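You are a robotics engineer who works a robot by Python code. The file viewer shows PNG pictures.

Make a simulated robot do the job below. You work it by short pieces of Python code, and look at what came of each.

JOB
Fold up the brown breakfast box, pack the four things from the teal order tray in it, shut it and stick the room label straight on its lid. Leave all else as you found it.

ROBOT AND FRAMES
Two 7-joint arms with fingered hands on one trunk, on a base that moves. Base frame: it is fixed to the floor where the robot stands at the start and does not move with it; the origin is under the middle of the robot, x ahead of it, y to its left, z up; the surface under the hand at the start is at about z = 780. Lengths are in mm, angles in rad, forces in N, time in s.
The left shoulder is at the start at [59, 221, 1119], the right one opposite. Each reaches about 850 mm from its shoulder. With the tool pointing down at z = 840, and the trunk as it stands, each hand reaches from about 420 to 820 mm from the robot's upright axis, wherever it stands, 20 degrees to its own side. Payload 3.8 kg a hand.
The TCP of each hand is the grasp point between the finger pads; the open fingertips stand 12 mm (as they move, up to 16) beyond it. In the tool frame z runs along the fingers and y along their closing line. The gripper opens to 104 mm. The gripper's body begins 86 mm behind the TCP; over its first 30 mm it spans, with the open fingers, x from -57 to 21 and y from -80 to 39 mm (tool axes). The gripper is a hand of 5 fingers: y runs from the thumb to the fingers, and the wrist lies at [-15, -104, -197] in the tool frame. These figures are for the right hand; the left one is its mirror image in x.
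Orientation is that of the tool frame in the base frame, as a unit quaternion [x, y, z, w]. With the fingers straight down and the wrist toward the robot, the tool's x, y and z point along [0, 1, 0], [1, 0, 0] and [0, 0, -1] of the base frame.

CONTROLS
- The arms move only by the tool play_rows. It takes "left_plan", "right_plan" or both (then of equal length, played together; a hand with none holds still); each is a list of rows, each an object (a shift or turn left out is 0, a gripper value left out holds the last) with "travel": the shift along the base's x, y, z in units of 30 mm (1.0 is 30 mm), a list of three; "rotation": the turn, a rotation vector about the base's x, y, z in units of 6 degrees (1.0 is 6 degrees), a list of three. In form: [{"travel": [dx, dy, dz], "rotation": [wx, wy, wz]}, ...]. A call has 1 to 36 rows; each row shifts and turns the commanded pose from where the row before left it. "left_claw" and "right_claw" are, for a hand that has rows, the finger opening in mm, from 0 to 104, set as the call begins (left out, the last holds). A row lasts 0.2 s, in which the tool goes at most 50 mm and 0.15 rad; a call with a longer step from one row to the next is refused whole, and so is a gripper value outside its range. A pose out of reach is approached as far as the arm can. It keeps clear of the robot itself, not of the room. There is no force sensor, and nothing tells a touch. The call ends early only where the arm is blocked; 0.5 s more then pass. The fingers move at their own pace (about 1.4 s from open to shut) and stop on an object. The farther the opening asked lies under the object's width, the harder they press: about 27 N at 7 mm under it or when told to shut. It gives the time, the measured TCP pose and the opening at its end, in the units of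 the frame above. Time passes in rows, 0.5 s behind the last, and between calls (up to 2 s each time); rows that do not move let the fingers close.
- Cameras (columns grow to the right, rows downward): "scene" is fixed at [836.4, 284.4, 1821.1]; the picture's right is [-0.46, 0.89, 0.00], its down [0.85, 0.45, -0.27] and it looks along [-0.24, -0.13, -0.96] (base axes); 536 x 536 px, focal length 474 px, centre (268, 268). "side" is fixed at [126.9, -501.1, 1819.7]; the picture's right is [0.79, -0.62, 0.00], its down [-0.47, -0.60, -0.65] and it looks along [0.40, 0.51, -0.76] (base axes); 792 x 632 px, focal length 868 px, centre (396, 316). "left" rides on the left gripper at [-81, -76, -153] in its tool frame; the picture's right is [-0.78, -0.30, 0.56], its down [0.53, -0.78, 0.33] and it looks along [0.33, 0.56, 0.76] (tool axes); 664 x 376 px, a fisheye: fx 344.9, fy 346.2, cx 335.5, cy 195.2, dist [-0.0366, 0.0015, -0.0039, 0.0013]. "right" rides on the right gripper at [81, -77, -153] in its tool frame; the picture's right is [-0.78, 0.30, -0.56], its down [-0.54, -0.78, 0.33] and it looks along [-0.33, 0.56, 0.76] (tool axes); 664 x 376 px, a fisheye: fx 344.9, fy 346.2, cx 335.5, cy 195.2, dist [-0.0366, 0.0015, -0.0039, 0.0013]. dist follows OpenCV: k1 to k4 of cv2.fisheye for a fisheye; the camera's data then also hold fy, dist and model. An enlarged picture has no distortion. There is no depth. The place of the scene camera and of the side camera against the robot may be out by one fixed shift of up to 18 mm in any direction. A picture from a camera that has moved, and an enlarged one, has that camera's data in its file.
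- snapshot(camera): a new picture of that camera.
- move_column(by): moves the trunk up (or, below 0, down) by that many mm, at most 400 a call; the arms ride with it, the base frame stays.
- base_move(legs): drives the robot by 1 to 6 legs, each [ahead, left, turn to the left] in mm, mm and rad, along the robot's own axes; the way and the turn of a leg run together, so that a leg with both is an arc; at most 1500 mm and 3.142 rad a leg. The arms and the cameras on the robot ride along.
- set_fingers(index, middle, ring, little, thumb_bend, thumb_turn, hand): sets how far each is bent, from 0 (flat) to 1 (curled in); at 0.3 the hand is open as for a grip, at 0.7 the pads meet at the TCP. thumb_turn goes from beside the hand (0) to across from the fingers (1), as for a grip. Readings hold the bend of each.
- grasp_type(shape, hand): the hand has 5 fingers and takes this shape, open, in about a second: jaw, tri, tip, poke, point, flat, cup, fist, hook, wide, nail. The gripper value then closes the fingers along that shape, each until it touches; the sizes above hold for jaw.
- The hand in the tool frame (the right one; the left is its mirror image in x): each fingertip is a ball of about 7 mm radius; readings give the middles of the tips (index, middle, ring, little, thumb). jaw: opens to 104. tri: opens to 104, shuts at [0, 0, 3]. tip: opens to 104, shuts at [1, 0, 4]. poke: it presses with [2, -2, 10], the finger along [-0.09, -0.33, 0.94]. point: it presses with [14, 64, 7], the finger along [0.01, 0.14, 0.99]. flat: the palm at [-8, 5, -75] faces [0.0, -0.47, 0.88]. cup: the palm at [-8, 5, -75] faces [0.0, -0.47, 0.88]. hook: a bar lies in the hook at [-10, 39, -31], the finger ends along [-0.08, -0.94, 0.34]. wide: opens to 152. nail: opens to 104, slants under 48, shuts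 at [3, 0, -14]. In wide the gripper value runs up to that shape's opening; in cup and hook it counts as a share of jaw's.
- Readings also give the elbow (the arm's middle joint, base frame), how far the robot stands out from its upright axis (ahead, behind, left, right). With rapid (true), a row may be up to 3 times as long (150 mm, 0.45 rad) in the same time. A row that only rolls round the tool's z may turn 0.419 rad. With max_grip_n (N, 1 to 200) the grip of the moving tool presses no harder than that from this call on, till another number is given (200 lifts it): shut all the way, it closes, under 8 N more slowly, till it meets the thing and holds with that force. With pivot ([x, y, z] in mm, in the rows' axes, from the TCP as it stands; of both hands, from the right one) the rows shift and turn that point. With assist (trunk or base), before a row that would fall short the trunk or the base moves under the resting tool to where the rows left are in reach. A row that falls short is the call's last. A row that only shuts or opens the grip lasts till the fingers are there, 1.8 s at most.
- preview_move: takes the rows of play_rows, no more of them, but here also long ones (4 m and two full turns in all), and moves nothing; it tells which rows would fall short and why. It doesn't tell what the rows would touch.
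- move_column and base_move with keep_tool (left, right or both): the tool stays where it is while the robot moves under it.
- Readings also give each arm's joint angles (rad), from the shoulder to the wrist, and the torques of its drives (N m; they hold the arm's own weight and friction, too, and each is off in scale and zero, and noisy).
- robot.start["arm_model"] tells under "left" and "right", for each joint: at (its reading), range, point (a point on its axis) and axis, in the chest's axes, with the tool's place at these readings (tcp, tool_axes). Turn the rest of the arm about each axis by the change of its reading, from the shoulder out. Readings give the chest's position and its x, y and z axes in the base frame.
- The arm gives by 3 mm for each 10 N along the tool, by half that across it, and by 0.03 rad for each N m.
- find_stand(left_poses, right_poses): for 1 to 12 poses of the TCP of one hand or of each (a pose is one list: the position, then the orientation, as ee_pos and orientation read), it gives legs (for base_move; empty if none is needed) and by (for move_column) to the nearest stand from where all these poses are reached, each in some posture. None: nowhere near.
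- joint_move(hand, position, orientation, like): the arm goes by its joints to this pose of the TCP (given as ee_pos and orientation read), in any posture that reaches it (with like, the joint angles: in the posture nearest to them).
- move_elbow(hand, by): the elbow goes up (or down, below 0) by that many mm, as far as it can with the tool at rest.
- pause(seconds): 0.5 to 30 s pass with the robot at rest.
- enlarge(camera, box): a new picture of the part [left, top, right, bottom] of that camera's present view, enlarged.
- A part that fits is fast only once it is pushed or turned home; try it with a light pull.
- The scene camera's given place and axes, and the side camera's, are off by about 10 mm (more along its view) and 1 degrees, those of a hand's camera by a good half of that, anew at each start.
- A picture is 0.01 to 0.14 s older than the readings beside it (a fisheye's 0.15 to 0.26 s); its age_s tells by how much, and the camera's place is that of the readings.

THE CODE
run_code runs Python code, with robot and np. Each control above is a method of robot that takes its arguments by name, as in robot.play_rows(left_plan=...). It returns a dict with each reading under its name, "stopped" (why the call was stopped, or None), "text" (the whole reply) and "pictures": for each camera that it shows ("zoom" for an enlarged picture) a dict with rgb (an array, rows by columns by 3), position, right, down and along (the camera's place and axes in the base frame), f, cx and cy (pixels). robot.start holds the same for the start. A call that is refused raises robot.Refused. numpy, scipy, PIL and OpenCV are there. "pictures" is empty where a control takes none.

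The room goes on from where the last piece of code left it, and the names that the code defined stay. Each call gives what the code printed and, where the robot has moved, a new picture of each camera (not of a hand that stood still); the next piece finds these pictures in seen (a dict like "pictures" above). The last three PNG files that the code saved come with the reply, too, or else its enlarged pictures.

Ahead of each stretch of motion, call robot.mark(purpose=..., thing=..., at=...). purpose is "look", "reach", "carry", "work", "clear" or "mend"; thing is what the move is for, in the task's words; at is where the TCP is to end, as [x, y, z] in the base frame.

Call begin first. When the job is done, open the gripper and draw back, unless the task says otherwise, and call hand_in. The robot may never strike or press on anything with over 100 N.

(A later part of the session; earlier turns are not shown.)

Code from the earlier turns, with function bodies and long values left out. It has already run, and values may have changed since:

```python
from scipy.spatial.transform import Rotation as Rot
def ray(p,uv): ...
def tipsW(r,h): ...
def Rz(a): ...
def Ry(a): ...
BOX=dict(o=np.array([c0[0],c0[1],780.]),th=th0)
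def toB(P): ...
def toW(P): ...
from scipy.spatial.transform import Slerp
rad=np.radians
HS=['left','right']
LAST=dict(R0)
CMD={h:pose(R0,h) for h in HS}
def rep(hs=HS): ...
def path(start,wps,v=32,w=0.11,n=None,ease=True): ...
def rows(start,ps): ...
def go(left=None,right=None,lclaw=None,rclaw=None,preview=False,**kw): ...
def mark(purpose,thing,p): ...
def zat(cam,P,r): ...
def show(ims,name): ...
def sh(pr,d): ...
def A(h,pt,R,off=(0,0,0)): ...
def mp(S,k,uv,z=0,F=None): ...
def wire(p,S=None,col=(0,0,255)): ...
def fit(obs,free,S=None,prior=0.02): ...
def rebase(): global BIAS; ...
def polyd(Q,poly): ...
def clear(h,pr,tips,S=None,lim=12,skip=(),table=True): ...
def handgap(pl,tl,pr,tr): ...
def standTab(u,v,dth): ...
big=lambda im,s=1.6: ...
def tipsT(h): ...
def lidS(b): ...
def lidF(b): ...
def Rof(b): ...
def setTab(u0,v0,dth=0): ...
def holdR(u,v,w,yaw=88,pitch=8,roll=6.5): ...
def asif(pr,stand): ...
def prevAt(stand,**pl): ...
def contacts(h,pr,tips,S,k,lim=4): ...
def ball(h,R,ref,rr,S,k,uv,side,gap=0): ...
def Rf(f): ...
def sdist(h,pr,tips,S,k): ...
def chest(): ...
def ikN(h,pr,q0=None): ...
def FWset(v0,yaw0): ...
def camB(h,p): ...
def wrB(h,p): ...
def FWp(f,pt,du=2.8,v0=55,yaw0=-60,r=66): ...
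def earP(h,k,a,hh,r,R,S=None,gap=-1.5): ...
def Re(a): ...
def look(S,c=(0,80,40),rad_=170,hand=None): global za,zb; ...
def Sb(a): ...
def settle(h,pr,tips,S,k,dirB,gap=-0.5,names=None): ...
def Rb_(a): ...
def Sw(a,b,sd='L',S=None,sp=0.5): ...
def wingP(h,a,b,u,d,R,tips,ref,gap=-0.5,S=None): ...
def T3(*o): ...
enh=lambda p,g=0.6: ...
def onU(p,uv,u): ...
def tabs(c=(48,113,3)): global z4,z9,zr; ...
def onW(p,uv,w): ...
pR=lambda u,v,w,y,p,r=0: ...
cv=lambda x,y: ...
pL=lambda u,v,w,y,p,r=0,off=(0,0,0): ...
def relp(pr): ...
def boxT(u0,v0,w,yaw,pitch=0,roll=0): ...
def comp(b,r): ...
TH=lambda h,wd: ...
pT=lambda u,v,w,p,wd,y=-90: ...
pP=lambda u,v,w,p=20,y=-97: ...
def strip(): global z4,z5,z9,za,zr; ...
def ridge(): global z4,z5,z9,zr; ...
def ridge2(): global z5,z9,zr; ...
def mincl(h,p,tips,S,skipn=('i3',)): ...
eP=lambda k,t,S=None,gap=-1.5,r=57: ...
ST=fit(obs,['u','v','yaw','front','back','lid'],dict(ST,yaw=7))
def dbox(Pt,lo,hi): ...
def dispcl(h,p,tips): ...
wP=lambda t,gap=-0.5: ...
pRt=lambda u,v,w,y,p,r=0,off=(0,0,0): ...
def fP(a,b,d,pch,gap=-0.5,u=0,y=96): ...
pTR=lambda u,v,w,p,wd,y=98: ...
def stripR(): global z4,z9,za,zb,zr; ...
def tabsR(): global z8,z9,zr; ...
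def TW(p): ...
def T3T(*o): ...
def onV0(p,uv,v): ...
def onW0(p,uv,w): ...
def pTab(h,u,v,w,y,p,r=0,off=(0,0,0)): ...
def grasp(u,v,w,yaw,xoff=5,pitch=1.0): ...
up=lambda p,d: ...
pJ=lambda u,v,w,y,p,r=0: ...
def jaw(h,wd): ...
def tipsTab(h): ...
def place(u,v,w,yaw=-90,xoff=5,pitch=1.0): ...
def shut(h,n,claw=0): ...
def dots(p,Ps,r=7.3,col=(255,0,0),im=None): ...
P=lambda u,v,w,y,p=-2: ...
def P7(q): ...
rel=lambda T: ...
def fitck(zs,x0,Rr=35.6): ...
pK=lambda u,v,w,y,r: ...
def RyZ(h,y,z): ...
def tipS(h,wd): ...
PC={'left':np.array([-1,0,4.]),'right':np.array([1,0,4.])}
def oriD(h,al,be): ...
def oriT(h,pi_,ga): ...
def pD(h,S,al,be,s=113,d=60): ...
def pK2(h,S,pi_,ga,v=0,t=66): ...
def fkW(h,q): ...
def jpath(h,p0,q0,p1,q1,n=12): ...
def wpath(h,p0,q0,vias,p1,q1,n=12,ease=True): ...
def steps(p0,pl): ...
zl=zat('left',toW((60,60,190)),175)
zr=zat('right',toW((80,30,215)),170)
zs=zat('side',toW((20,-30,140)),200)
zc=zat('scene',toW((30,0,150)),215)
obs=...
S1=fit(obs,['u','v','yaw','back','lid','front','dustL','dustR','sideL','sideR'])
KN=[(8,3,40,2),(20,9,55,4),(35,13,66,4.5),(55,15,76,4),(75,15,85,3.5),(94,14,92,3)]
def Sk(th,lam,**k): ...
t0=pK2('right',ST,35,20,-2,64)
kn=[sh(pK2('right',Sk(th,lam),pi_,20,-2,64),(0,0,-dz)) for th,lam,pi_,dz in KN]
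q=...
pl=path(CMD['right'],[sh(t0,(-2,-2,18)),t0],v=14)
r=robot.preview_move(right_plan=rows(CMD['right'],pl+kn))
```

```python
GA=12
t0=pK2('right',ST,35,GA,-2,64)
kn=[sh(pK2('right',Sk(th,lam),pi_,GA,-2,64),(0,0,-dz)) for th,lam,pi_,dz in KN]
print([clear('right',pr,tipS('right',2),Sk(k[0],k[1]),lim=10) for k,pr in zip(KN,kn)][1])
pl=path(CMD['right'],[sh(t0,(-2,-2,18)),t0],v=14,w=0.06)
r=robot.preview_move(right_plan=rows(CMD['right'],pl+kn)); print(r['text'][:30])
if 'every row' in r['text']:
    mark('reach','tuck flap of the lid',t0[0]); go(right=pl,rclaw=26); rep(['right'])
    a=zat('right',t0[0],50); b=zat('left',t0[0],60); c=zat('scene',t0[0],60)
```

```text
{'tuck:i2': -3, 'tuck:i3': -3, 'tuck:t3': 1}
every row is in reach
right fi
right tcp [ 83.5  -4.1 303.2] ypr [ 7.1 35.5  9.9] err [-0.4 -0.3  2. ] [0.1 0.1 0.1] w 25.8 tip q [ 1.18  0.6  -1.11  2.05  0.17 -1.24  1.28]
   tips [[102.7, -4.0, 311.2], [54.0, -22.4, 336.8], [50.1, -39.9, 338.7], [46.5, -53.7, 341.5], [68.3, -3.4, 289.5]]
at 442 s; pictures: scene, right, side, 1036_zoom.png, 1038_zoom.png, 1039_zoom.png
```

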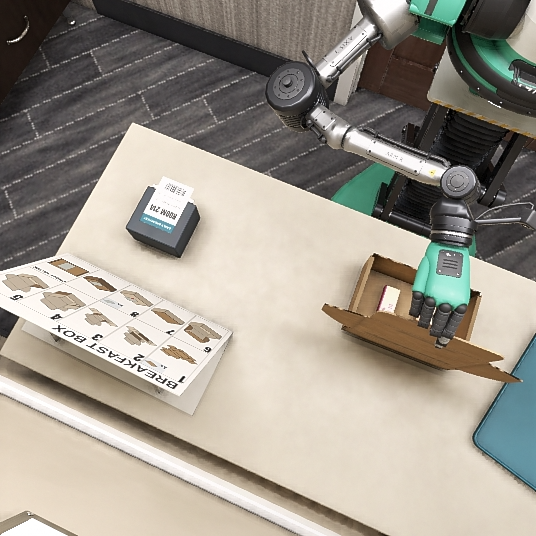

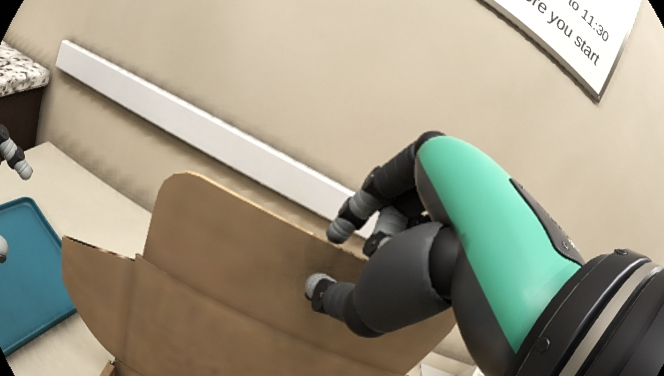

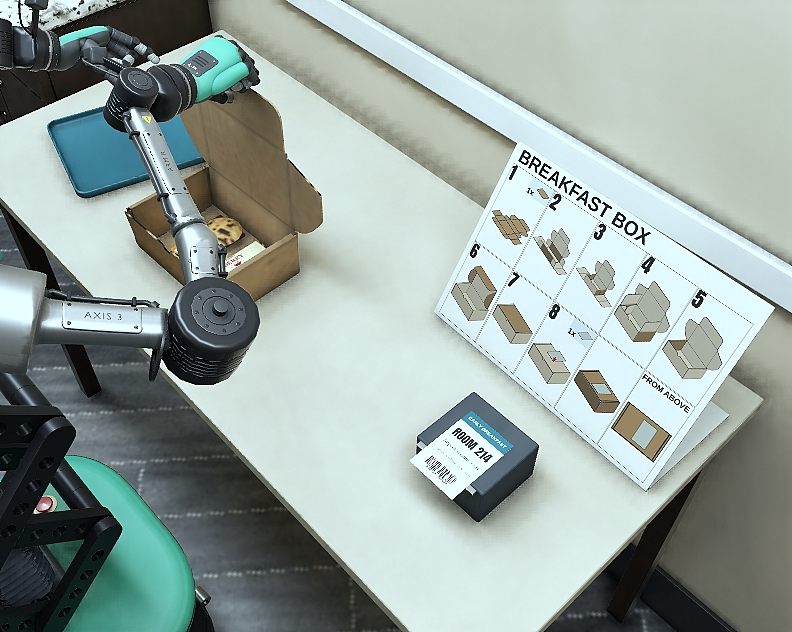

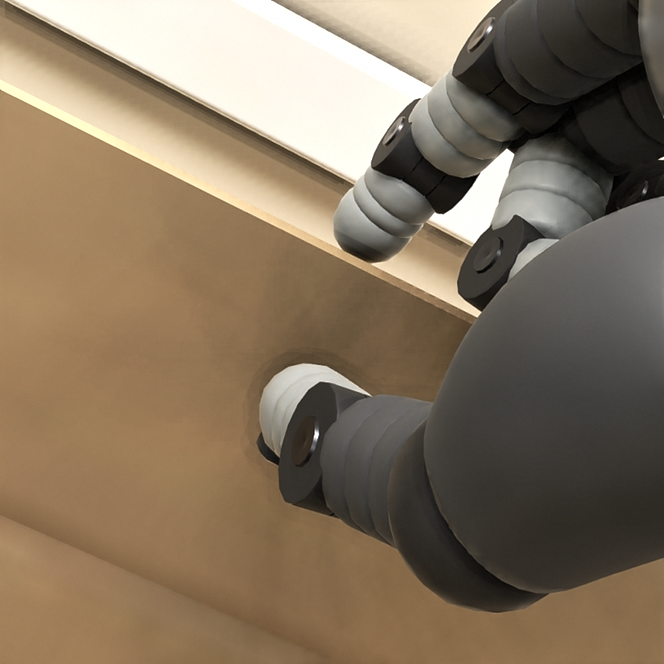

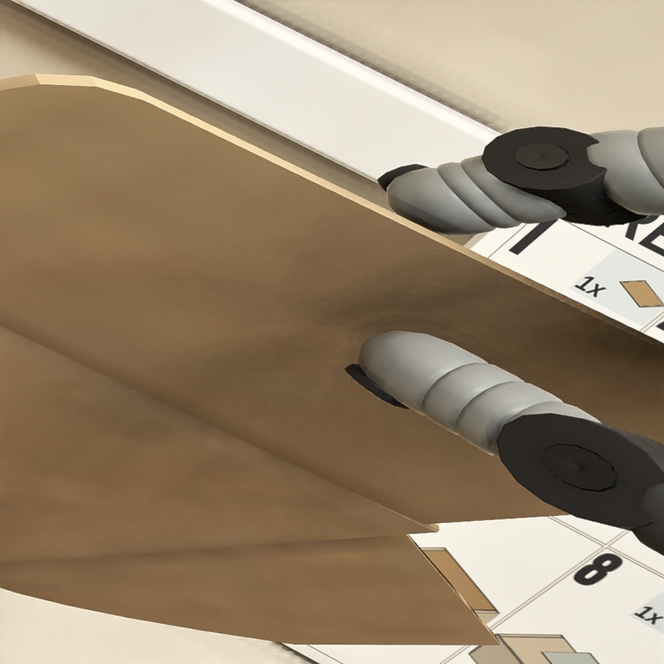

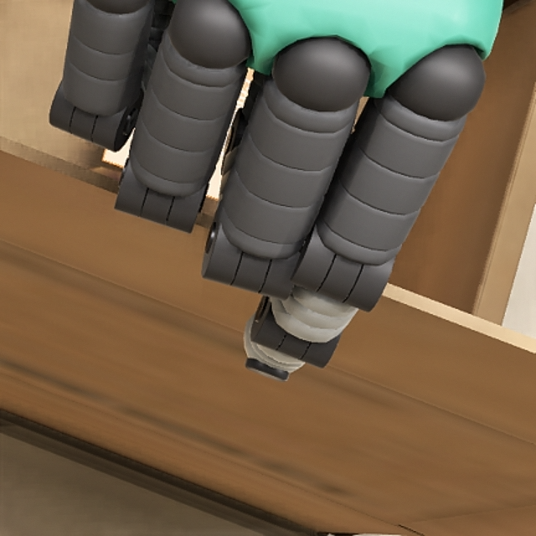

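```python
def edgeAt(v,*o):
    "point at box v on the line seen as (cam,uv1,uv2) in several pictures"
    Am=[];bb=[]
    for p_,u1,u2 in o:
        c0,d1=ray(p_,u1); _,d2=ray(p_,u2); n=np.cross(d1,d2); n/=np.linalg.norm(n); nB=n@Rz(BOX['th']); cB=toB(c0)
        Am.append([nB[0],nB[2]]); bb.append(nB@cB-nB[1]*v)
    x=np.linalg.lstsq(np.array(Am),np.array(bb),rcond=None)[0]; return np.array([x[0],v,x[1]]).round(1)
ea=(a,(0,86),(475,320)); eb=(b,(140,100),(664,346)); ec=(c,(384,292),(536,340))
print(edgeAt(-3,ea,ec),edgeAt(-3,eb,ec),edgeAt(-3,ea,eb,ec))
print('index',T3((a,(368,228)),(b,(420,196)),(c,(274,345))),'thumb',T3((a,(305,405)),(b,(397,366))))
```

```text
[ 82.8  -3.  311.2] [ 82.8  -3.  311.3] [ 82.8  -3.  311.3]
index (array([101.4,  -3. , 308.6]), 2.4) thumb (array([ 74.8,  -5.7, 286.6]), 1.2)
at 442 s; pictures: none, as the robot has not moved
```

```python
pl=[t0,t0]+path(t0,kn[:4],v=13,w=0.07)
print(len(pl))
mark('work','tuck flap of the lid',kn[3][0]); go(right=pl,rclaw=0,max_grip_n=20); rep(['right'])
S=Sk(55,15)
zl=zat('left',toW((20,40,170)),175); zs=zat('side',toW((20,-30,140)),200); zc=zat('scene',toW((30,0,150)),215)
show([wire(zl,S)],'a.png'); show([wire(zs,S),big(wire(zc,S),632/536)],'c.png')
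```

```text
17
right tcp [-26.2  -4.1 251.3] ypr [12.1 76.8  2.8] err [-1.9 -0.2  3.3] [ 0.1 -0.5  0.4] w 3.0 tip q [ 0.79  0.73 -1.48  2.18 -1.27 -1.26  1.82]
   tips [[-23.3, -2.2, 255.2], [-80.7, -26.1, 262.9], [-84.7, -42.5, 261.7], [-87.2, -55.1, 259.6], [-26.6, -3.4, 243.8]]
at 447 s; pictures: scene, right, side, a.png, c.png
```

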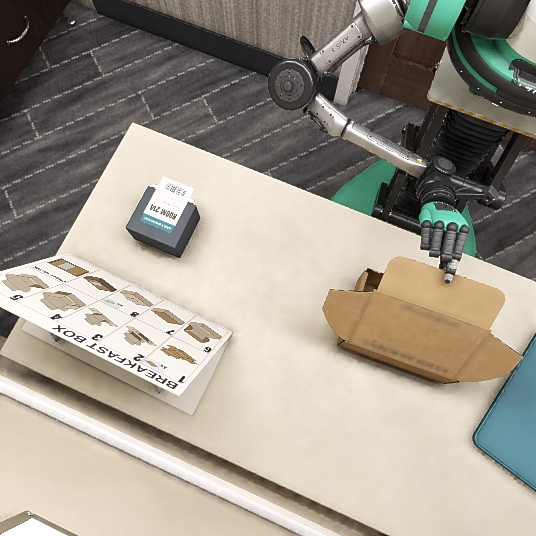

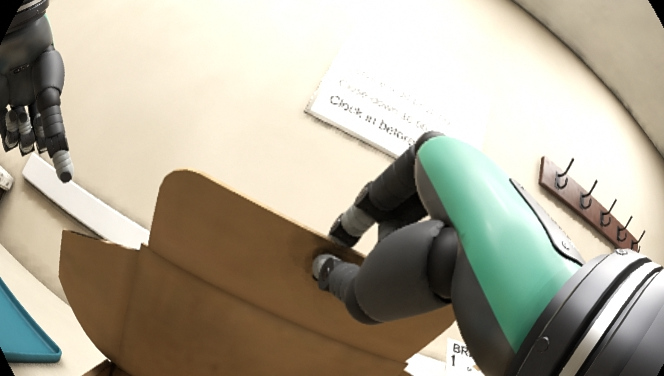

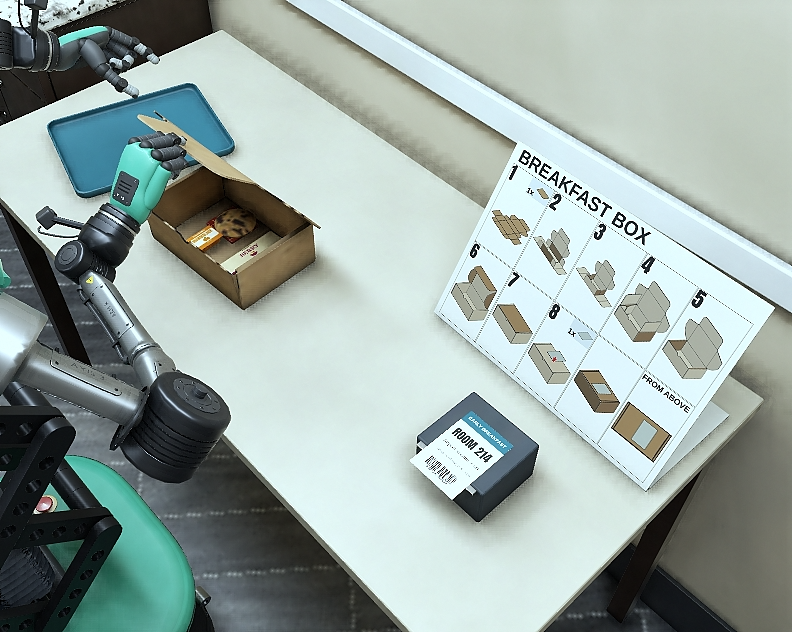

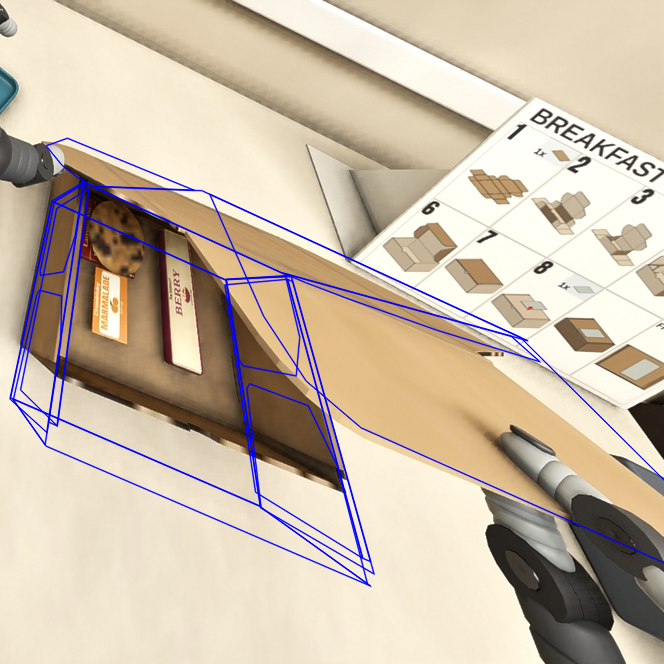

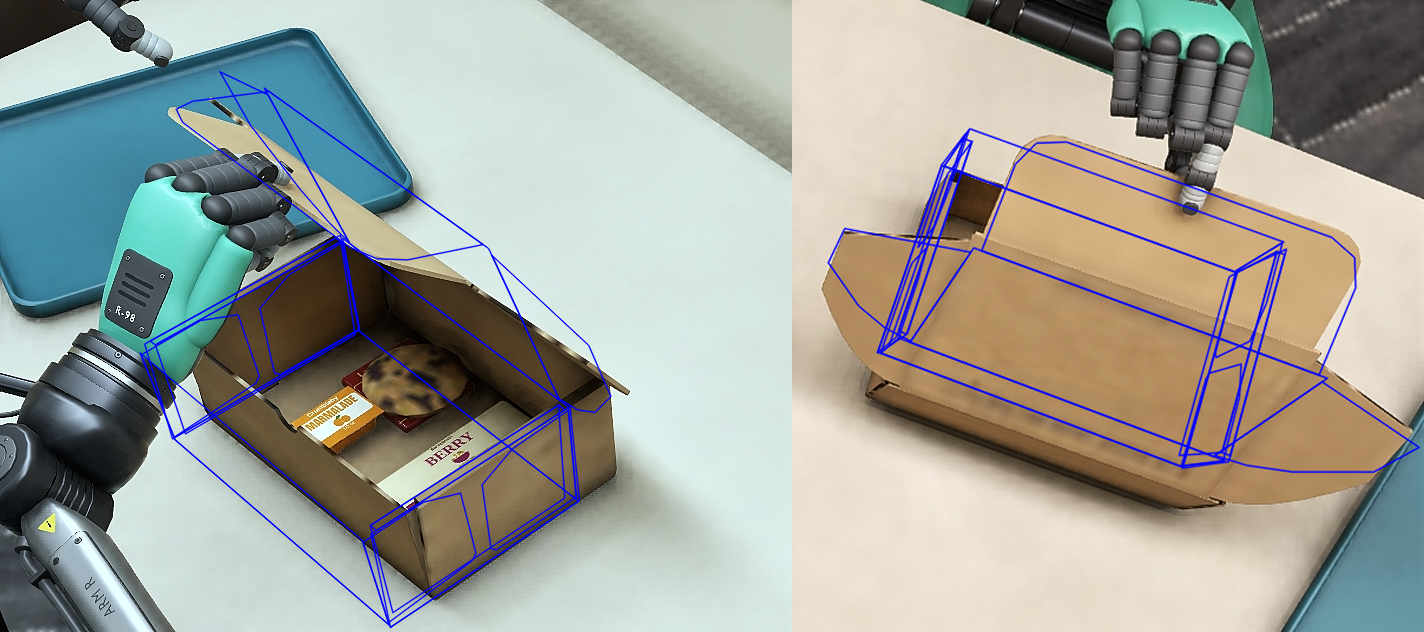

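```python
k=536/632; sc=lambda x,y: ((x-792)*k,y*k)
obs=[(zc,sc(843,235),'dustR',(278,-182)),(zc,sc(822,288),'dustR',(228,-182)),(zc,sc(976,233),'lid',(311,-108)),(zc,sc(1321,354),'lid',(311,108)),(zc,sc(1412,428),'dustL',(278,182)),(zc,sc(865,400),'bot',(78,-118)),(zc,sc(1193,509),'bot',(78,118)),(zc,sc(1053,136),'tuck',(388.5,-80)),(zc,sc(1338,224),'tuck',(388.5,80)),
(zs,(434,599),'bot',(-78,-118)),(zs,(616,478),'bot',(78,-118)),(zs,(203,412),'bot',(-78,118)),(zs,(629,391),'dustR',(228,-182)),(zs,(168,112),'tuck',(385,90)),
(zl,(344,491),'front',(-159.8,-116)),(zl,(57,378),'front',(-159.8,116)),(zl,(21,346),'bot',(-78,118)),(zl,(187,231),'lid',(311,108))]
S1=fit(obs,['u','v','yaw','back','lid','tuck','front','dustL','dustR'],dict(ST,u=35,lid=35,tuck=20))
print(mp(S1,'tuck',(375,-2)).round(1), toB(tipsW(LAST,'right')[[0,4]]).mean(0).round(1))
show([wire(zs,S1),big(wire(zc,S1),632/536)],'c.png')
print(LAST['right_joint torques'])
```

```text
{'u': 31.0, 'v': 1.1, 'yaw': 1.5, 'back': 93.6, 'lid': 28.3, 'tuck': 19.0, 'front': 86.3, 'dustL': -0.8, 'dustR': -2.9} err [ 0.4  0.9  1.6  0.6  0.8  2.8 11.8  8.3  2.3  0.2  4.1  5.4  1.4  0.6  1.1  0.1  3.1  2.6]
[-25.4  -2.4 251.9] [-24.9  -2.8 249.5]
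[7.47, 3.96, 4.02, 3.61, -0.28, -0.01, -0.1]
at 447 s; pictures: c.png
```

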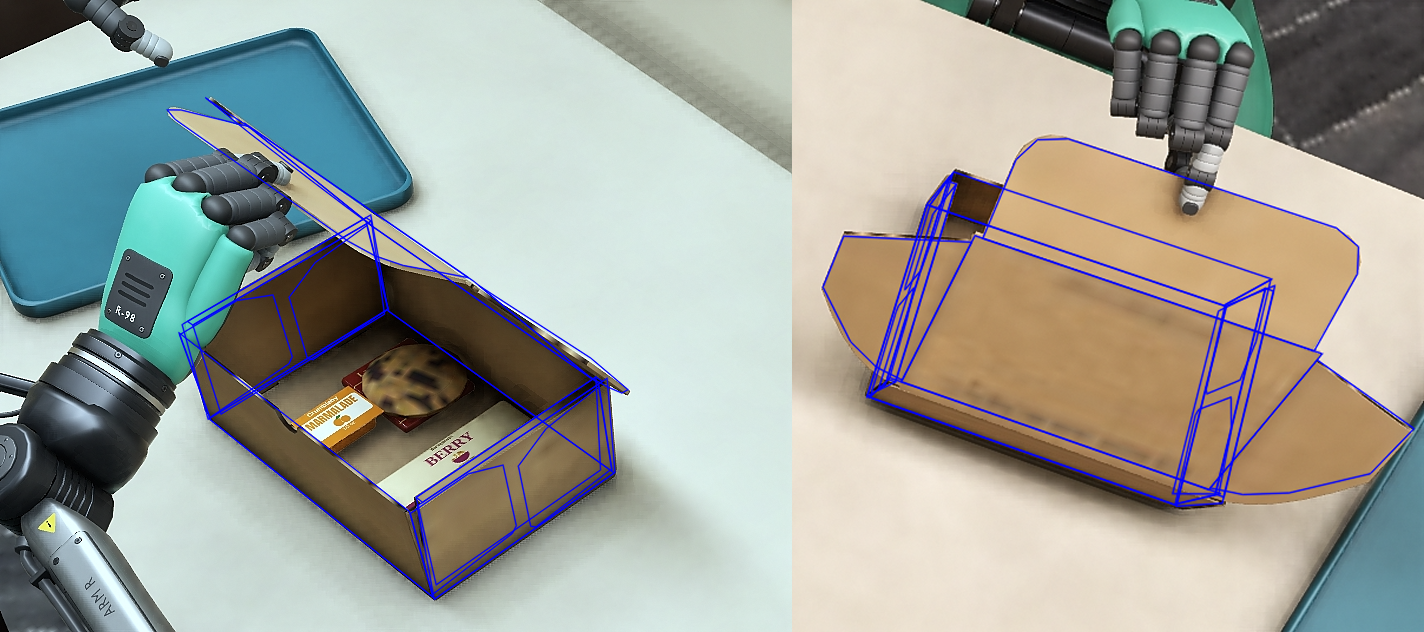

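```python
S1.update(sideL=90,sideR=90); ST.update(S1); rebase()
Sb=lambda th,lam,bk: dict(ST,back=bk,lid=lam+90-bk,tuck=th)
kb=[pK2('right',Sb(14,24,91),58,GA,-2,64),pK2('right',Sb(8,16,89),36,GA,-2,64)]
pl=path(CMD['right'],kb,v=20,w=0.125)
Srest=Sb(7,14,88.5)
preRD=sh(pD('right',Srest,38,35),(-16,-40,24))
off=path(pl[-1],[sh(pl[-1],(-10,-4,22))],n=3,ease=False)
q0=ikN('right',off[-1])[0]; q1=ikN('right',preRD,[0.88,1.17,-1.06,2.12,0.27,-0.82,2.31])[0]
tr=path(off[-1],[(toW((-12,-90,308)),Slerp([0,1],Rot.from_matrix([off[-1][1],preRD[1]]))(0.4).as_matrix()),(toW((5,-185,255)),Slerp([0,1],Rot.from_matrix([off[-1][1],preRD[1]]))(0.8).as_matrix()),preRD],v=32,w=0.12)
for q_ in off+tr: print(toB(q_[0]).round(0),clear('right',q_,tipS('right',44),Srest,lim=14))
preLD=sh(pD('left',Srest,38,35),(-16,40,24)); print(toB(preLD[0]),toB(CMD['left'][0]),clear('left',preLD,tipS('left',44),Srest,lim=30))
r=robot.preview_move(right_plan=rows(CMD['right'],pl+off+tr)); print(len(pl),len(tr),r['text'][:30])
```

```text
[  6.  -5. 297.] {'tuck:i3': 10}
[  3.  -6. 305.] {'tuck:i3': 12}
[ -1.  -8. 312.] {}
[ -1. -12. 312.] {}
[ -3. -25. 312.] {}
[ -6. -46. 311.] {'tuck:i3': 13}
[ -9. -67. 310.] {'tuck:i3': 11}
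[-12. -90. 308.] {'tuck:i3': 12}
[ -13. -115.  301.] {}
[  -9. -142.  288.] {}
[  -3. -167.  270.] {}
[   6. -187.  253.] {}
[  20. -201.  236.] {}
[  33. -209.  224.] {}
[  37. -211.  220.] {}
[ 34.83 211.03 219.6 ] [ 35.72 222.76 222.5 ] {}
8 12 every row is in reach
right fi
at 447 s; pictures: scene, side
```

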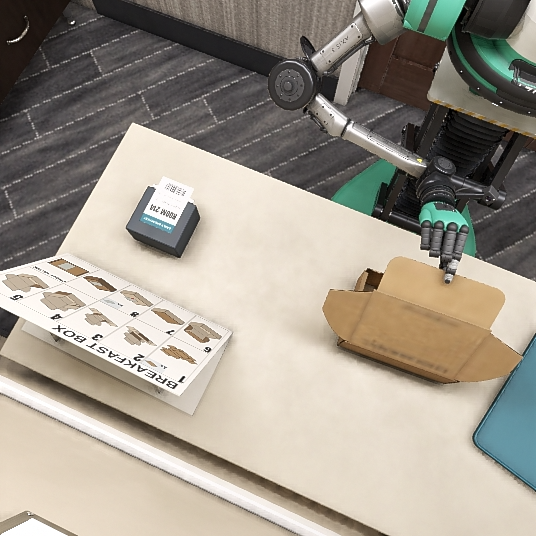

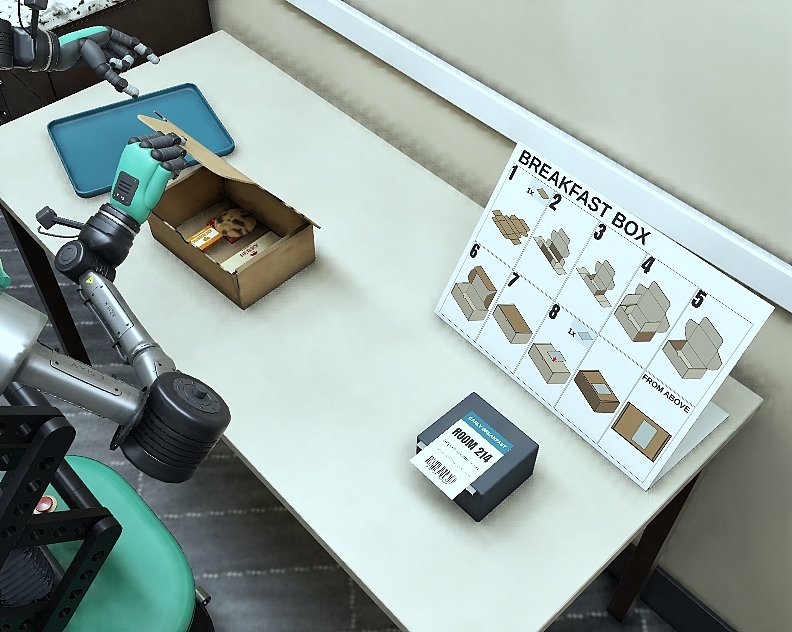

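```python
mark('mend','lid',pl[-1][0]); go(right=pl); rep(['right'])
SL=lambda a,b,t: Slerp([0,1],Rot.from_matrix([a[1],b[1]]))(t).as_matrix()
o1=sh(pl[-1],(-12,-6,28)); preRD=sh(pD('right',Srest,38,35),(-18,-46,26))
tr=[pl[-1]]+path(pl[-1],[o1,(toW((-18,-90,315)),SL(o1,preRD,0.4)),(toW((0,-188,260)),SL(o1,preRD,0.8)),preRD],v=30,w=0.12)
mark('reach','dust flaps of the lid',preRD[0]); go(left=[CMD['left']],right=tr,rclaw=44,lclaw=44,max_grip_n=200); rep()
zl=zat('left',toW((40,60,170)),175); zr=zat('right',toW((40,-60,170)),175); zs=zat('side',toW((10,0,140)),200); zc=zat('scene',toW((30,0,150)),215)
show([zl,zr],'a.png'); show([wire(zl,Srest),wire(zr,Srest)],'b.png'); show([wire(zs,Srest),big(wire(zc,Srest),632/536)],'c.png')
```

```text
right tcp [  8.8  -4.3 291.4] ypr [ 6.9 36.7  9.9] err [-0.6 -0.5  1.5] [ 0.2 -0.1 -0.2] w 2.7 tip q [ 1.11  0.66 -1.13  2.21  0.09 -1.29  1.33]
   tips [[13.7, -1.7, 292.0], [-25.4, -25.9, 335.5], [-29.3, -42.4, 337.3], [-32.7, -54.9, 337.3], [3.7, -3.6, 285.9]]
left tcp [ 34.2 221.3 223.1] ypr [ 33.8   0.2 -55. ] err [-1.5 -1.5  0.6] [ 0.1 -0.1 -0.3] w 43.0 tip q [ 0.56  1.33 -0.68  2.2   0.42 -0.73  2.18]
   tips [[60.5, 234.6, 221.3], [6.3, 255.4, 242.9], [-4.8, 267.5, 234.7], [-13.0, 274.7, 229.4], [10.8, 202.6, 221.2]]
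right tcp [  34.2 -217.3  221.9] ypr [-37.7   0.3  55. ] err [-0.7 -0.3 -0.2] [-0.1 -0.1  0. ] w 43.0 tip q [ 0.63  1.23 -0.69  2.08  0.55 -0.69  1.98]
   tips [[59.3, -232.7, 219.8], [3.9, -248.9, 242.2], [-8.5, -259.9, 233.8], [-16.5, -269.7, 227.3], [11.4, -197.1, 219.0]]
at 454 s; pictures: scene, right, left, side, a.png, b.png, c.png
```

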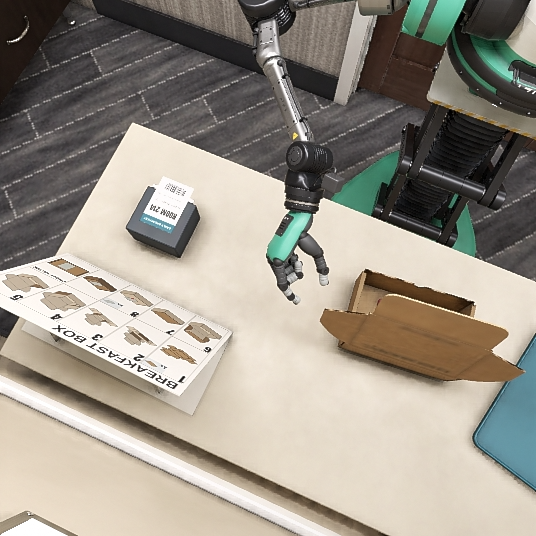

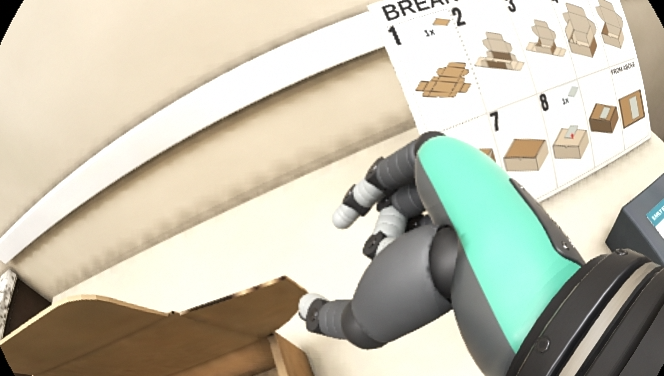

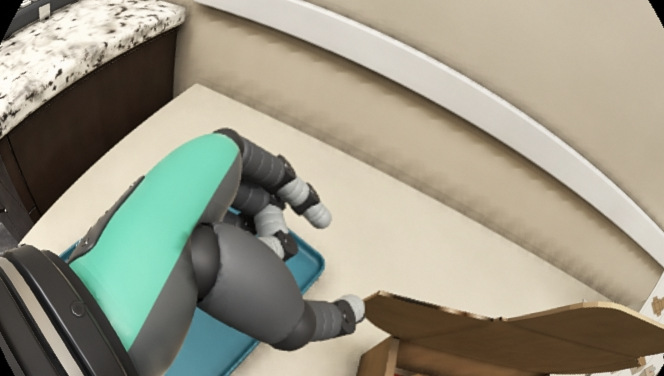

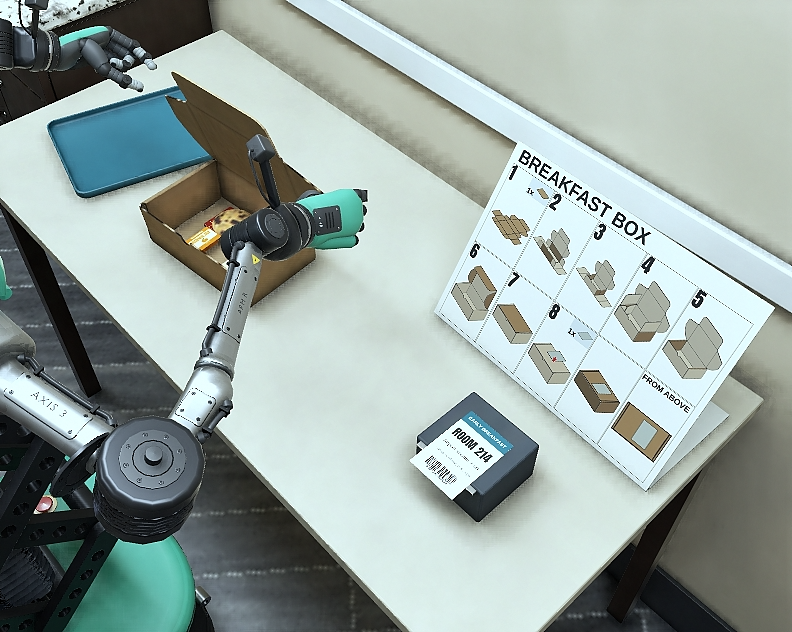

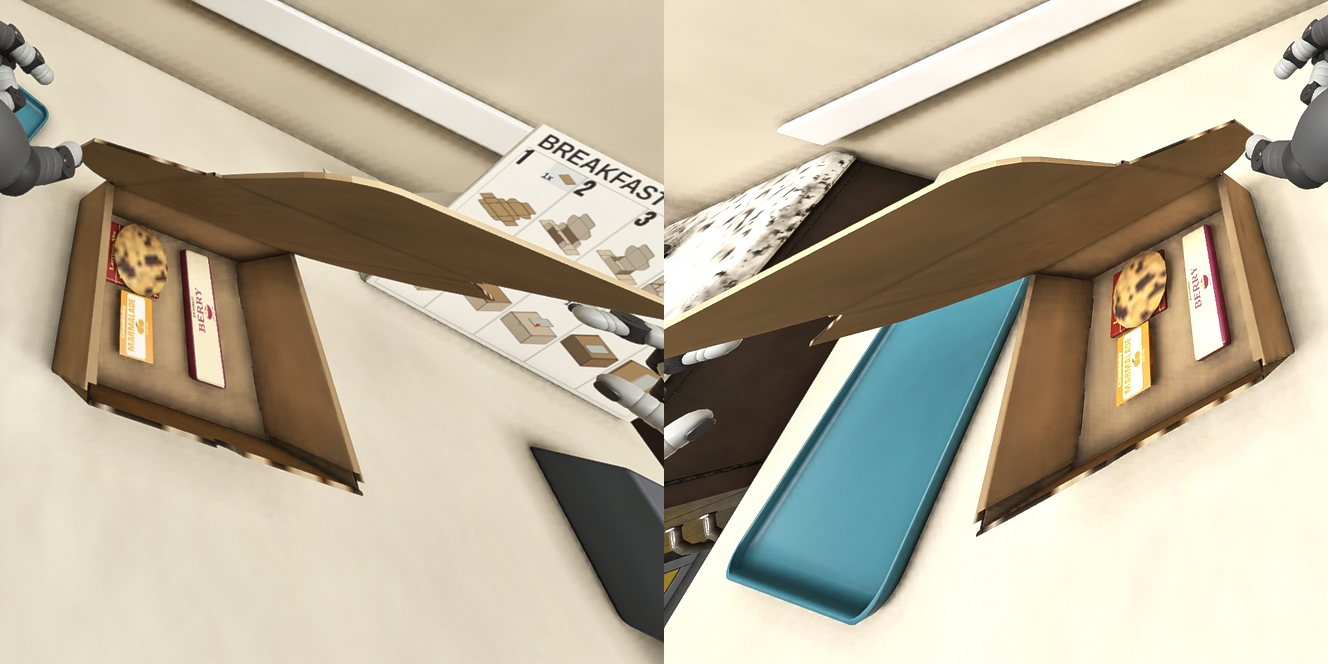

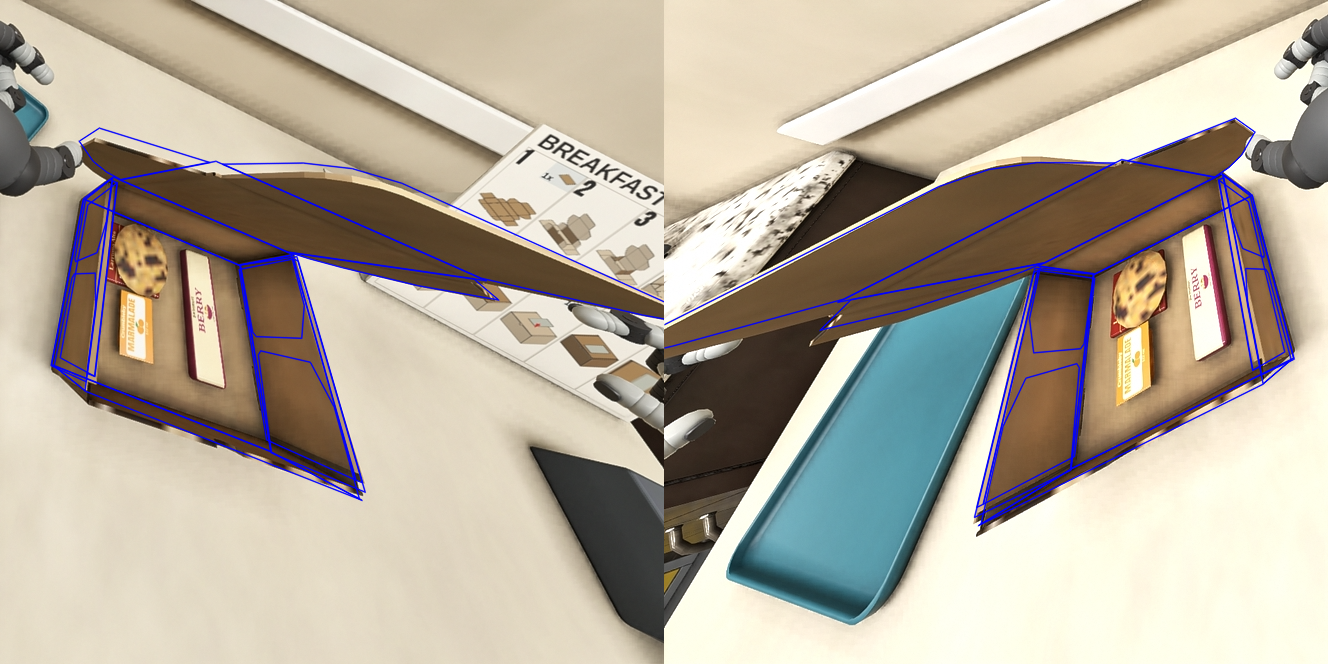

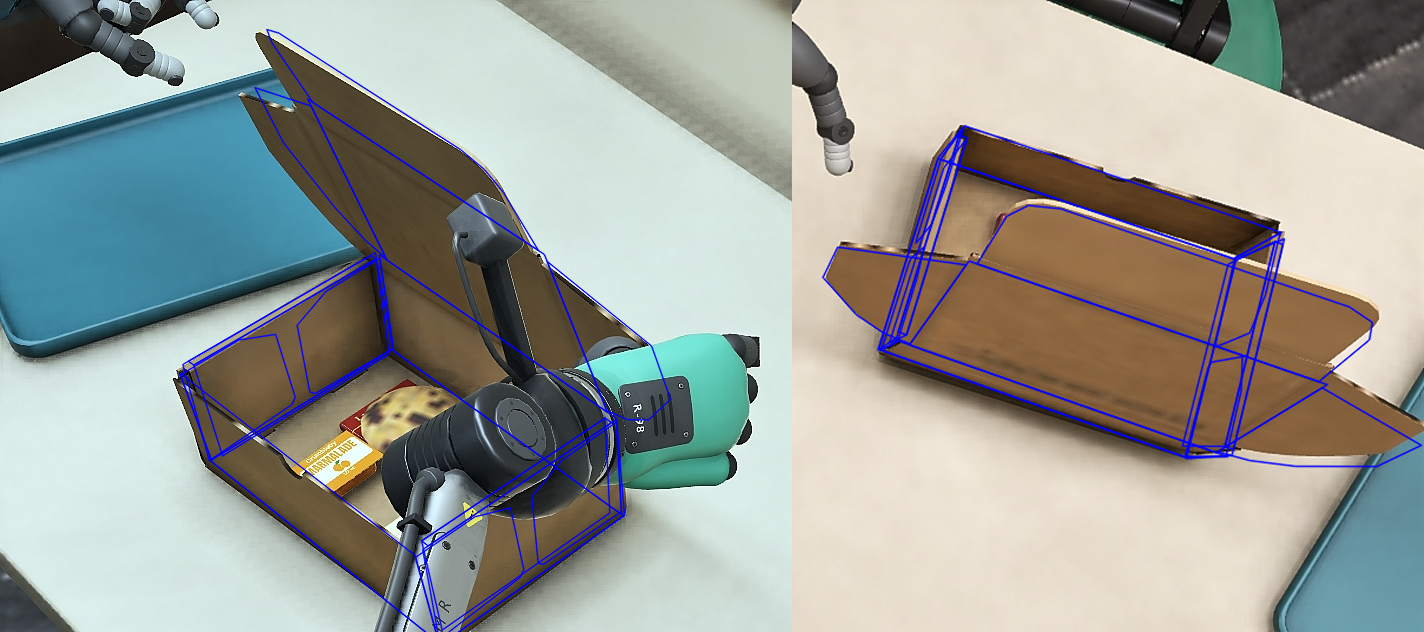

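```python
obs=[(zl,(95,139),'dustL',(278,182)),(zl,(81,150),'dustL',(228,182)),(zl,(213,173),'lid',(311,108)),(zl,(363,494),'front',(-159.8,-116)),(zl,(88,405),'front',(-159.8,116)),(zl,(51,369),'bot',(-78,118)),(zl,(361,481),'sideR',(-78.2,-203)),
(zr,(570,120),'dustR',(278,-182)),(zr,(589,134),'dustR',(228,-182)),(zr,(460,161),'lid',(311,-108)),(zr,(312,536),'front',(-159.8,116)),(zr,(311,520),'sideL',(-78.2,203)),(zr,(631,353),'bot',(-78,-118)),(zr,(600,378),'front',(-159.8,-116)),(zr,(146,345),'dustL',(278,182)),
(zs,(239,94),'dustL',(278,182)),(zs,(174,381),'front',(-159.8,116)),(zs,(206,465),'bot',(-78,118)),(zs,(626,515),'bot',(78,-118)),(zs,(541,255),'lid',(311,-108)),
(zc,sc(840,243),'dustR',(278,-182)),(zc,sc(823,276),'dustR',(228,-182)),(zc,sc(973,254),'lid',(311,-108)),(zc,sc(1329,366),'lid',(311,108)),(zc,sc(961,127),'front',(-159.8,-116)),(zc,sc(1279,223),'front',(-159.8,116)),(zc,sc(878,356),'bot',(78,-118)),(zc,sc(1030,201),'tuck',(388.5,-80)),(zc,sc(1362,293),'tuck',(388.5,80))]
S1=fit(obs,['u','v','yaw','back','lid','tuck','front','dustL','dustR'],Srest)
print(T3((zl,(95,139)),(zs,(239,94)),(zr,(146,345))),mp(S1,'dustL',(278,182)).round(1))
print(T3((zr,(570,120)),(zc,sc(840,243))),mp(S1,'dustR',(278,-182)).round(1))
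show([wire(zl,S1),wire(zr,S1)],'b.png')
```

```text
{'u': 0.5, 'v': -0.2, 'yaw': 1.7, 'back': 91.0, 'lid': 14.3, 'tuck': 1.1, 'front': 84.7, 'dustL': -1.9, 'dustR': -1.5} err [ 0.7  5.2  1.5  1.4  1.   1.7  2.1  1.   0.6  2.8  1.7  1.5  1.2  0.6  1.3  1.5  1.7  1.2  3.   1.6  0.9  1.4  1.8  1.9  1.1  0.7  0.8 16.8  6.9]
(array([ 42.6, 183.3, 197.5]), 1.5) [ 42.7 183.1 197.8]
(array([  52.5, -181. ,  199.9]), 0.0) [  53.  -180.7  197.7]
at 454 s; pictures: b.png
```

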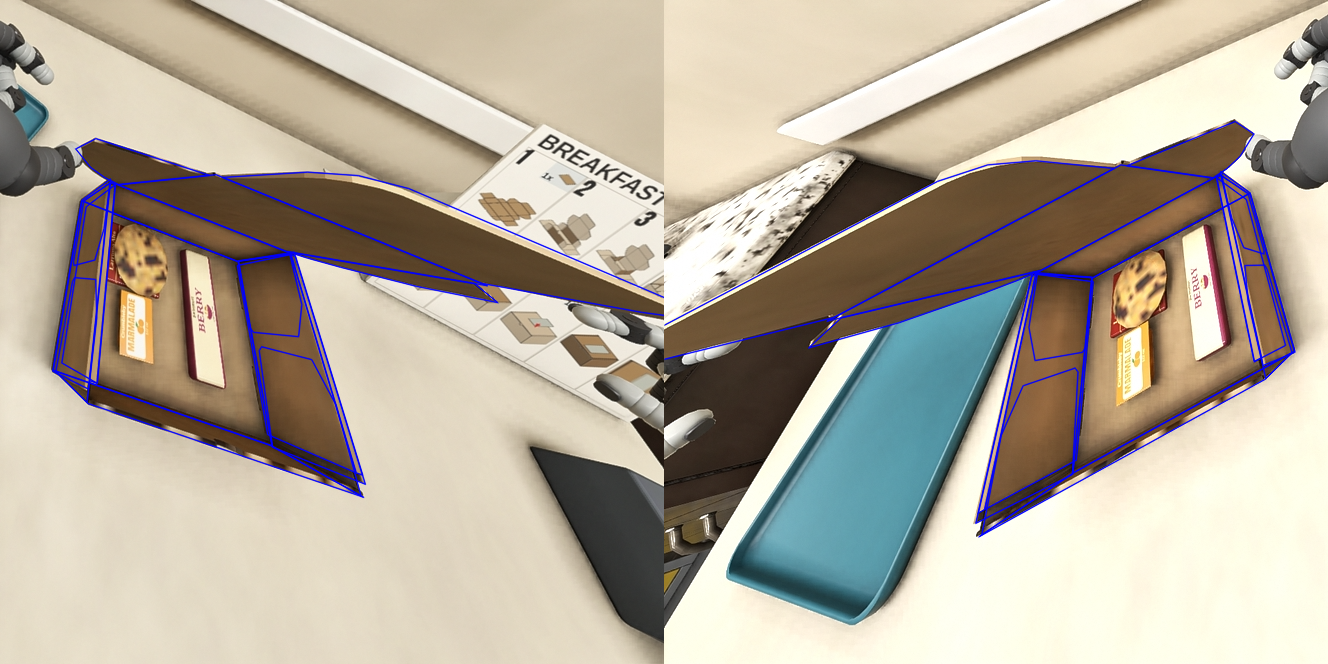

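```python
ST.update(S1); rebase()
def pD(h,S,al,be,rho,s=112,d=60):
    k,sg=('dustL',1) if h=='left' else ('dustR',-1); return A(h,mp(S,k,(161+s,sg*(108+d))),Ry(-rad(rho))@oriD(h,al,be),PC[h])
Sd=lambda th,lam=15.3: dict(ST,lid=lam+90-ST['back'],dustL=th,dustR=th)
KD=[(10,15.3,45,42,15),(24,15.3,58,42,14),(45,15.3,62,42,12),(70,15.3,62,42,10),(99,15.3,62,42,10),(99,35,62,42,17),(98,52,62,42,22)]
d0={h:pD(h,ST,35,42,15) for h in HS}; kd={h:[pD(h,Sd(th,lam),al,be,rho) for th,lam,al,be,rho in KD] for h in HS}
for h in HS:
    q=None
    print(h,'start',toB(d0[h][0]).round(0),clear(h,d0[h],tipS(h,26),lim=12))
    for k_,pr in zip(KD,kd[h]):
        r=ikN(h,pr,q); q=r[0]; print(h,k_[:2],toB(pr[0]).round(0),r,clear(h,pr,tipS(h,2),Sd(*k_[:2]),lim=10))
print([handgap(a_,tipS('left',2),b_,tipS('right',2)) for a_,b_ in zip(kd['left'],kd['right'])])
ap={h:path(CMD[h],[sh(d0[h],(-3,(16 if h=='left' else -16),10)),d0[h]],n=8) for h in HS}
for h in HS: print([clear(h,q_,tipS(h,28),lim=6) for q_ in ap[h]],steps(CMD[h],ap[h]))
r=robot.preview_move(left_plan=rows(CMD['left'],ap['left']+kd['left']),right_plan=rows(CMD['right'],ap['right']+kd['right'])); print(r['text'][:300])
```

```text
left start [ 46. 171. 194.] {'dustL:i3': 7, 'dustL:t3': 8, 'dustL:i2': 11}
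left (10, 15.3) [ 33. 170. 191.] (array([ 0.18,  0.68, -0.46,  2.23, -0.31, -1.06,  2.06]), np.float64(0.0), np.float64(0.0), array([-398.,  436.,  178.])) {'dustL:t3': -2, 'dustL:i3': -1, 'dustL:i2': 0}
left (24, 15.3) [ 19. 165. 187.] (array([ 0.06,  0.29, -0.4 ,  2.24, -0.61, -1.18,  1.95]), np.float64(0.0), np.float64(0.0), array([-435.,  338.,  126.])) {'dustL:t3': -2, 'dustL:i3': -1, 'dustL:i2': 1}
left (45, 15.3) [  2. 152. 182.] (array([ 0.01,  0.14, -0.43,  2.25, -0.75, -1.22,  1.9 ]), np.float64(0.0), np.float64(0.0), array([-455.,  295.,  118.])) {'dustL:t3': -1, 'dustL:i3': 0, 'dustL:i2': 4}
left (70, 15.3) [-11. 130. 179.] (array([ 0.01,  0.08, -0.49,  2.25, -0.8 , -1.27,  1.89]), np.float64(0.0), np.float64(0.0), array([-459.,  278.,  117.])) {'dustL:t3': -1, 'dustL:i3': 0, 'dustL:i2': 8, 'dustL:t2': 10}
left (99, 15.3) [-14. 100. 178.] (array([ 0.04,  0.04, -0.57,  2.2 , -0.87, -1.31,  1.92]), np.float64(0.0), np.float64(0.0), array([-451.,  263.,  117.])) {'dustL:t3': -2, 'dustL:i3': -2, 'dustL:t2': 5, 'dustL:i2': 8}
left (99, 35) [-40. 100. 143.] (array([-0.13,  0.1 , -0.6 ,  2.16, -1.1 , -1.12,  2.18]), np.float64(0.0), np.float64(0.0), array([-501.,  284.,  120.])) {'dustL:t3': -2, 'dustL:i3': -2, 'dustL:t2': 7, 'dustL:i2': 8}
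left (98, 52) [-52. 101. 107.] (array([-0.21,  0.14, -0.61,  2.06, -1.3 , -1.02,  2.44]), np.float64(0.0), np.float64(0.0), array([-521.,  296.,  124.])) {'dustL:t3': -2, 'dustL:i3': -1, 'dustL:t2': 8, 'dustL:i2': 8}
right start [  46. -171.  194.] {'dustR:t3': 8, 'dustR:i3': 8, 'dustR:i2': 11}
right (10, 15.3) [  33. -170.  191.] (array([ 0.3 ,  0.81, -0.49,  2.11, -0.06, -0.82,  2.  ]), np.float64(0.0), np.float64(0.0), array([-451., -380.,  208.])) {'dustR:t3': -2, 'dustR:i3': -1, 'dustR:i2': 0}
right (24, 15.3) [  19. -165.  187.] (array([ 0.15,  0.45, -0.36,  2.17, -0.31, -1.02,  1.89]), np.float64(0.0), np.float64(0.0), array([-470., -294.,  144.])) {'dustR:t3': -2, 'dustR:i3': -1, 'dustR:i2': 1}
right (45, 15.3) [   2. -152.  182.] (array([ 0.08,  0.27, -0.34,  2.21, -0.43, -1.09,  1.81]), np.float64(0.0), np.float64(0.0), array([-485., -244.,  126.])) {'dustR:t3': -1, 'dustR:i3': 0, 'dustR:i2': 4}
right (70, 15.3) [ -11. -130.  179.] (array([ 0.05,  0.2 , -0.38,  2.24, -0.49, -1.14,  1.76]), np.float64(0.0), np.float64(0.0), array([-492., -221.,  121.])) {'dustR:t3': -1, 'dustR:i3': 0, 'dustR:i2': 8, 'dustR:t2': 10}
right (99, 15.3) [ -14. -100.  178.] (array([ 0.06,  0.15, -0.46,  2.22, -0.59, -1.17,  1.79]), np.float64(0.0), np.float64(0.0), array([-488., -204.,  118.])) {'dustR:t3': -2, 'dustR:i3': -2, 'dustR:t2': 5, 'dustR:i2': 8}
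right (99, 35) [ -40. -100.  143.] (array([-0.15,  0.16, -0.45,  2.21, -0.82, -0.89,  1.99]), np.float64(0.0), np.float64(0.0), array([-550., -202.,  122.])) {'dustR:t3': -2, 'dustR:i3': -2, 'dustR:t2': 7, 'dustR:i2': 8}
right (98, 52) [ -52. -101.  107.] (array([-0.28,  0.1 , -0.4 ,  2.11, -1.09, -0.66,  2.23]), np.float64(0.0), np.float64(0.0), array([-584., -183.,  129.])) {'dustR:t3': -2, 'dustR:i3': -1, 'dustR:t2': 8, 'dustR:i2': 8}
[(261, 'cam', 'cam'), (204, 'cam', 'cam'), (162, 'wrist', 'wrist'), (118, 'wrist', 'wrist'), (58, 'wrist', 'wrist'), (58, 'wrist', 'wrist'), (60, 'wrist', 'wrist')]
[{}, {}, {}, {}, {}, {}, {}, {}] (np.float64(11.8), 0.045)
[{}, {}, {}, {}, {}, {}, {}, {}] (np.float64(11.9), 0.046)
every row is in reach
left fingertips at the last pose, as now bent (base frame): [[531.0, 586.0, 891.0], [472.0, 567.0, 896.0], [458.0, 570.0, 884.0], [449.0, 572.0, 876.0], [513.0, 530.0, 881.0]]
right fingertips at the last pose, as now bent (base frame): [[574.0, 338.0, 891.0], [513.0, 337.0, 89
at 454 s; pictures: scene, side
```

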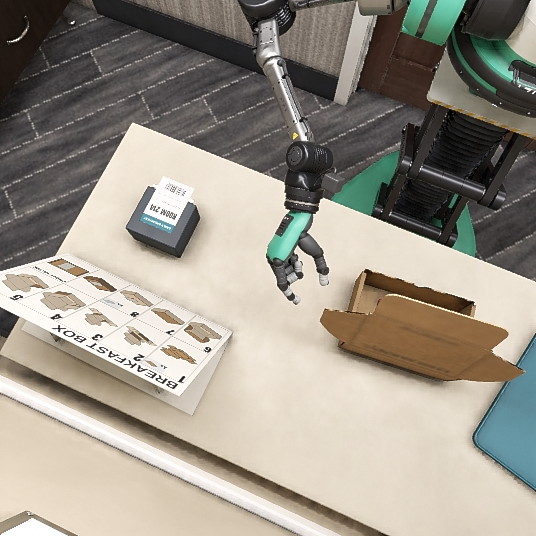

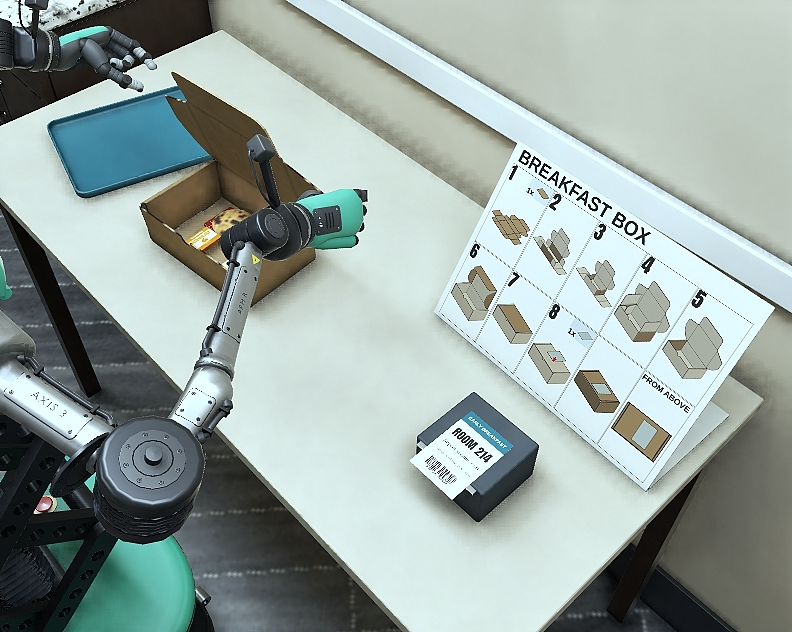

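```python
SS=109
d0={h:pD(h,ST,35,42,15,SS) for h in HS}; kd={h:[pD(h,Sd(th,lam),al,be,rho,SS) for th,lam,al,be,rho in KD] for h in HS}
ap={h:path(CMD[h],[sh(d0[h],(-3,(16 if h=='left' else -16),10)),d0[h]],n=7) for h in HS}
mark('reach','dust flaps of the lid',d0['left'][0]); go(left=ap['left'],right=ap['right'],lclaw=26,rclaw=26); rep()
a=zat('left',d0['left'][0],55); b=zat('right',d0['right'][0],55); c=zat('scene',toW((46,0,190)),200)
show([wire(a),wire(b)],'a.png'); show([big(wire(c),1.6)],'b.png')
```

```text
left tcp [ 45.7 170.3 192.8] ypr [ 18.2  21.6 -54.7] err [-1.1 -0.7  1.5] [0.1 0.1 0.1] w 24.4 tip q [ 0.48  1.04 -0.76  2.19 -0.14 -0.91  2.29]
   tips [[64.0, 178.9, 195.3], [13.2, 201.5, 210.1], [3.0, 212.9, 201.1], [-3.6, 222.4, 194.4], [31.0, 156.4, 187.0]]
right tcp [  44.1 -169.9  191.6] ypr [-18.   21.6  54.6] err [-2.2  1.   0.4] [-0.2 -0.  -0.1] w 25.5 tip q [ 0.52  1.02 -0.71  2.02  0.08 -0.61  2.05]
   tips [[62.6, -178.7, 193.6], [12.6, -201.5, 209.0], [1.1, -213.1, 200.0], [-5.2, -223.9, 193.2], [29.4, -156.7, 184.9]]
at 456 s; pictures: scene, right, left, side, a.png, b.png
```

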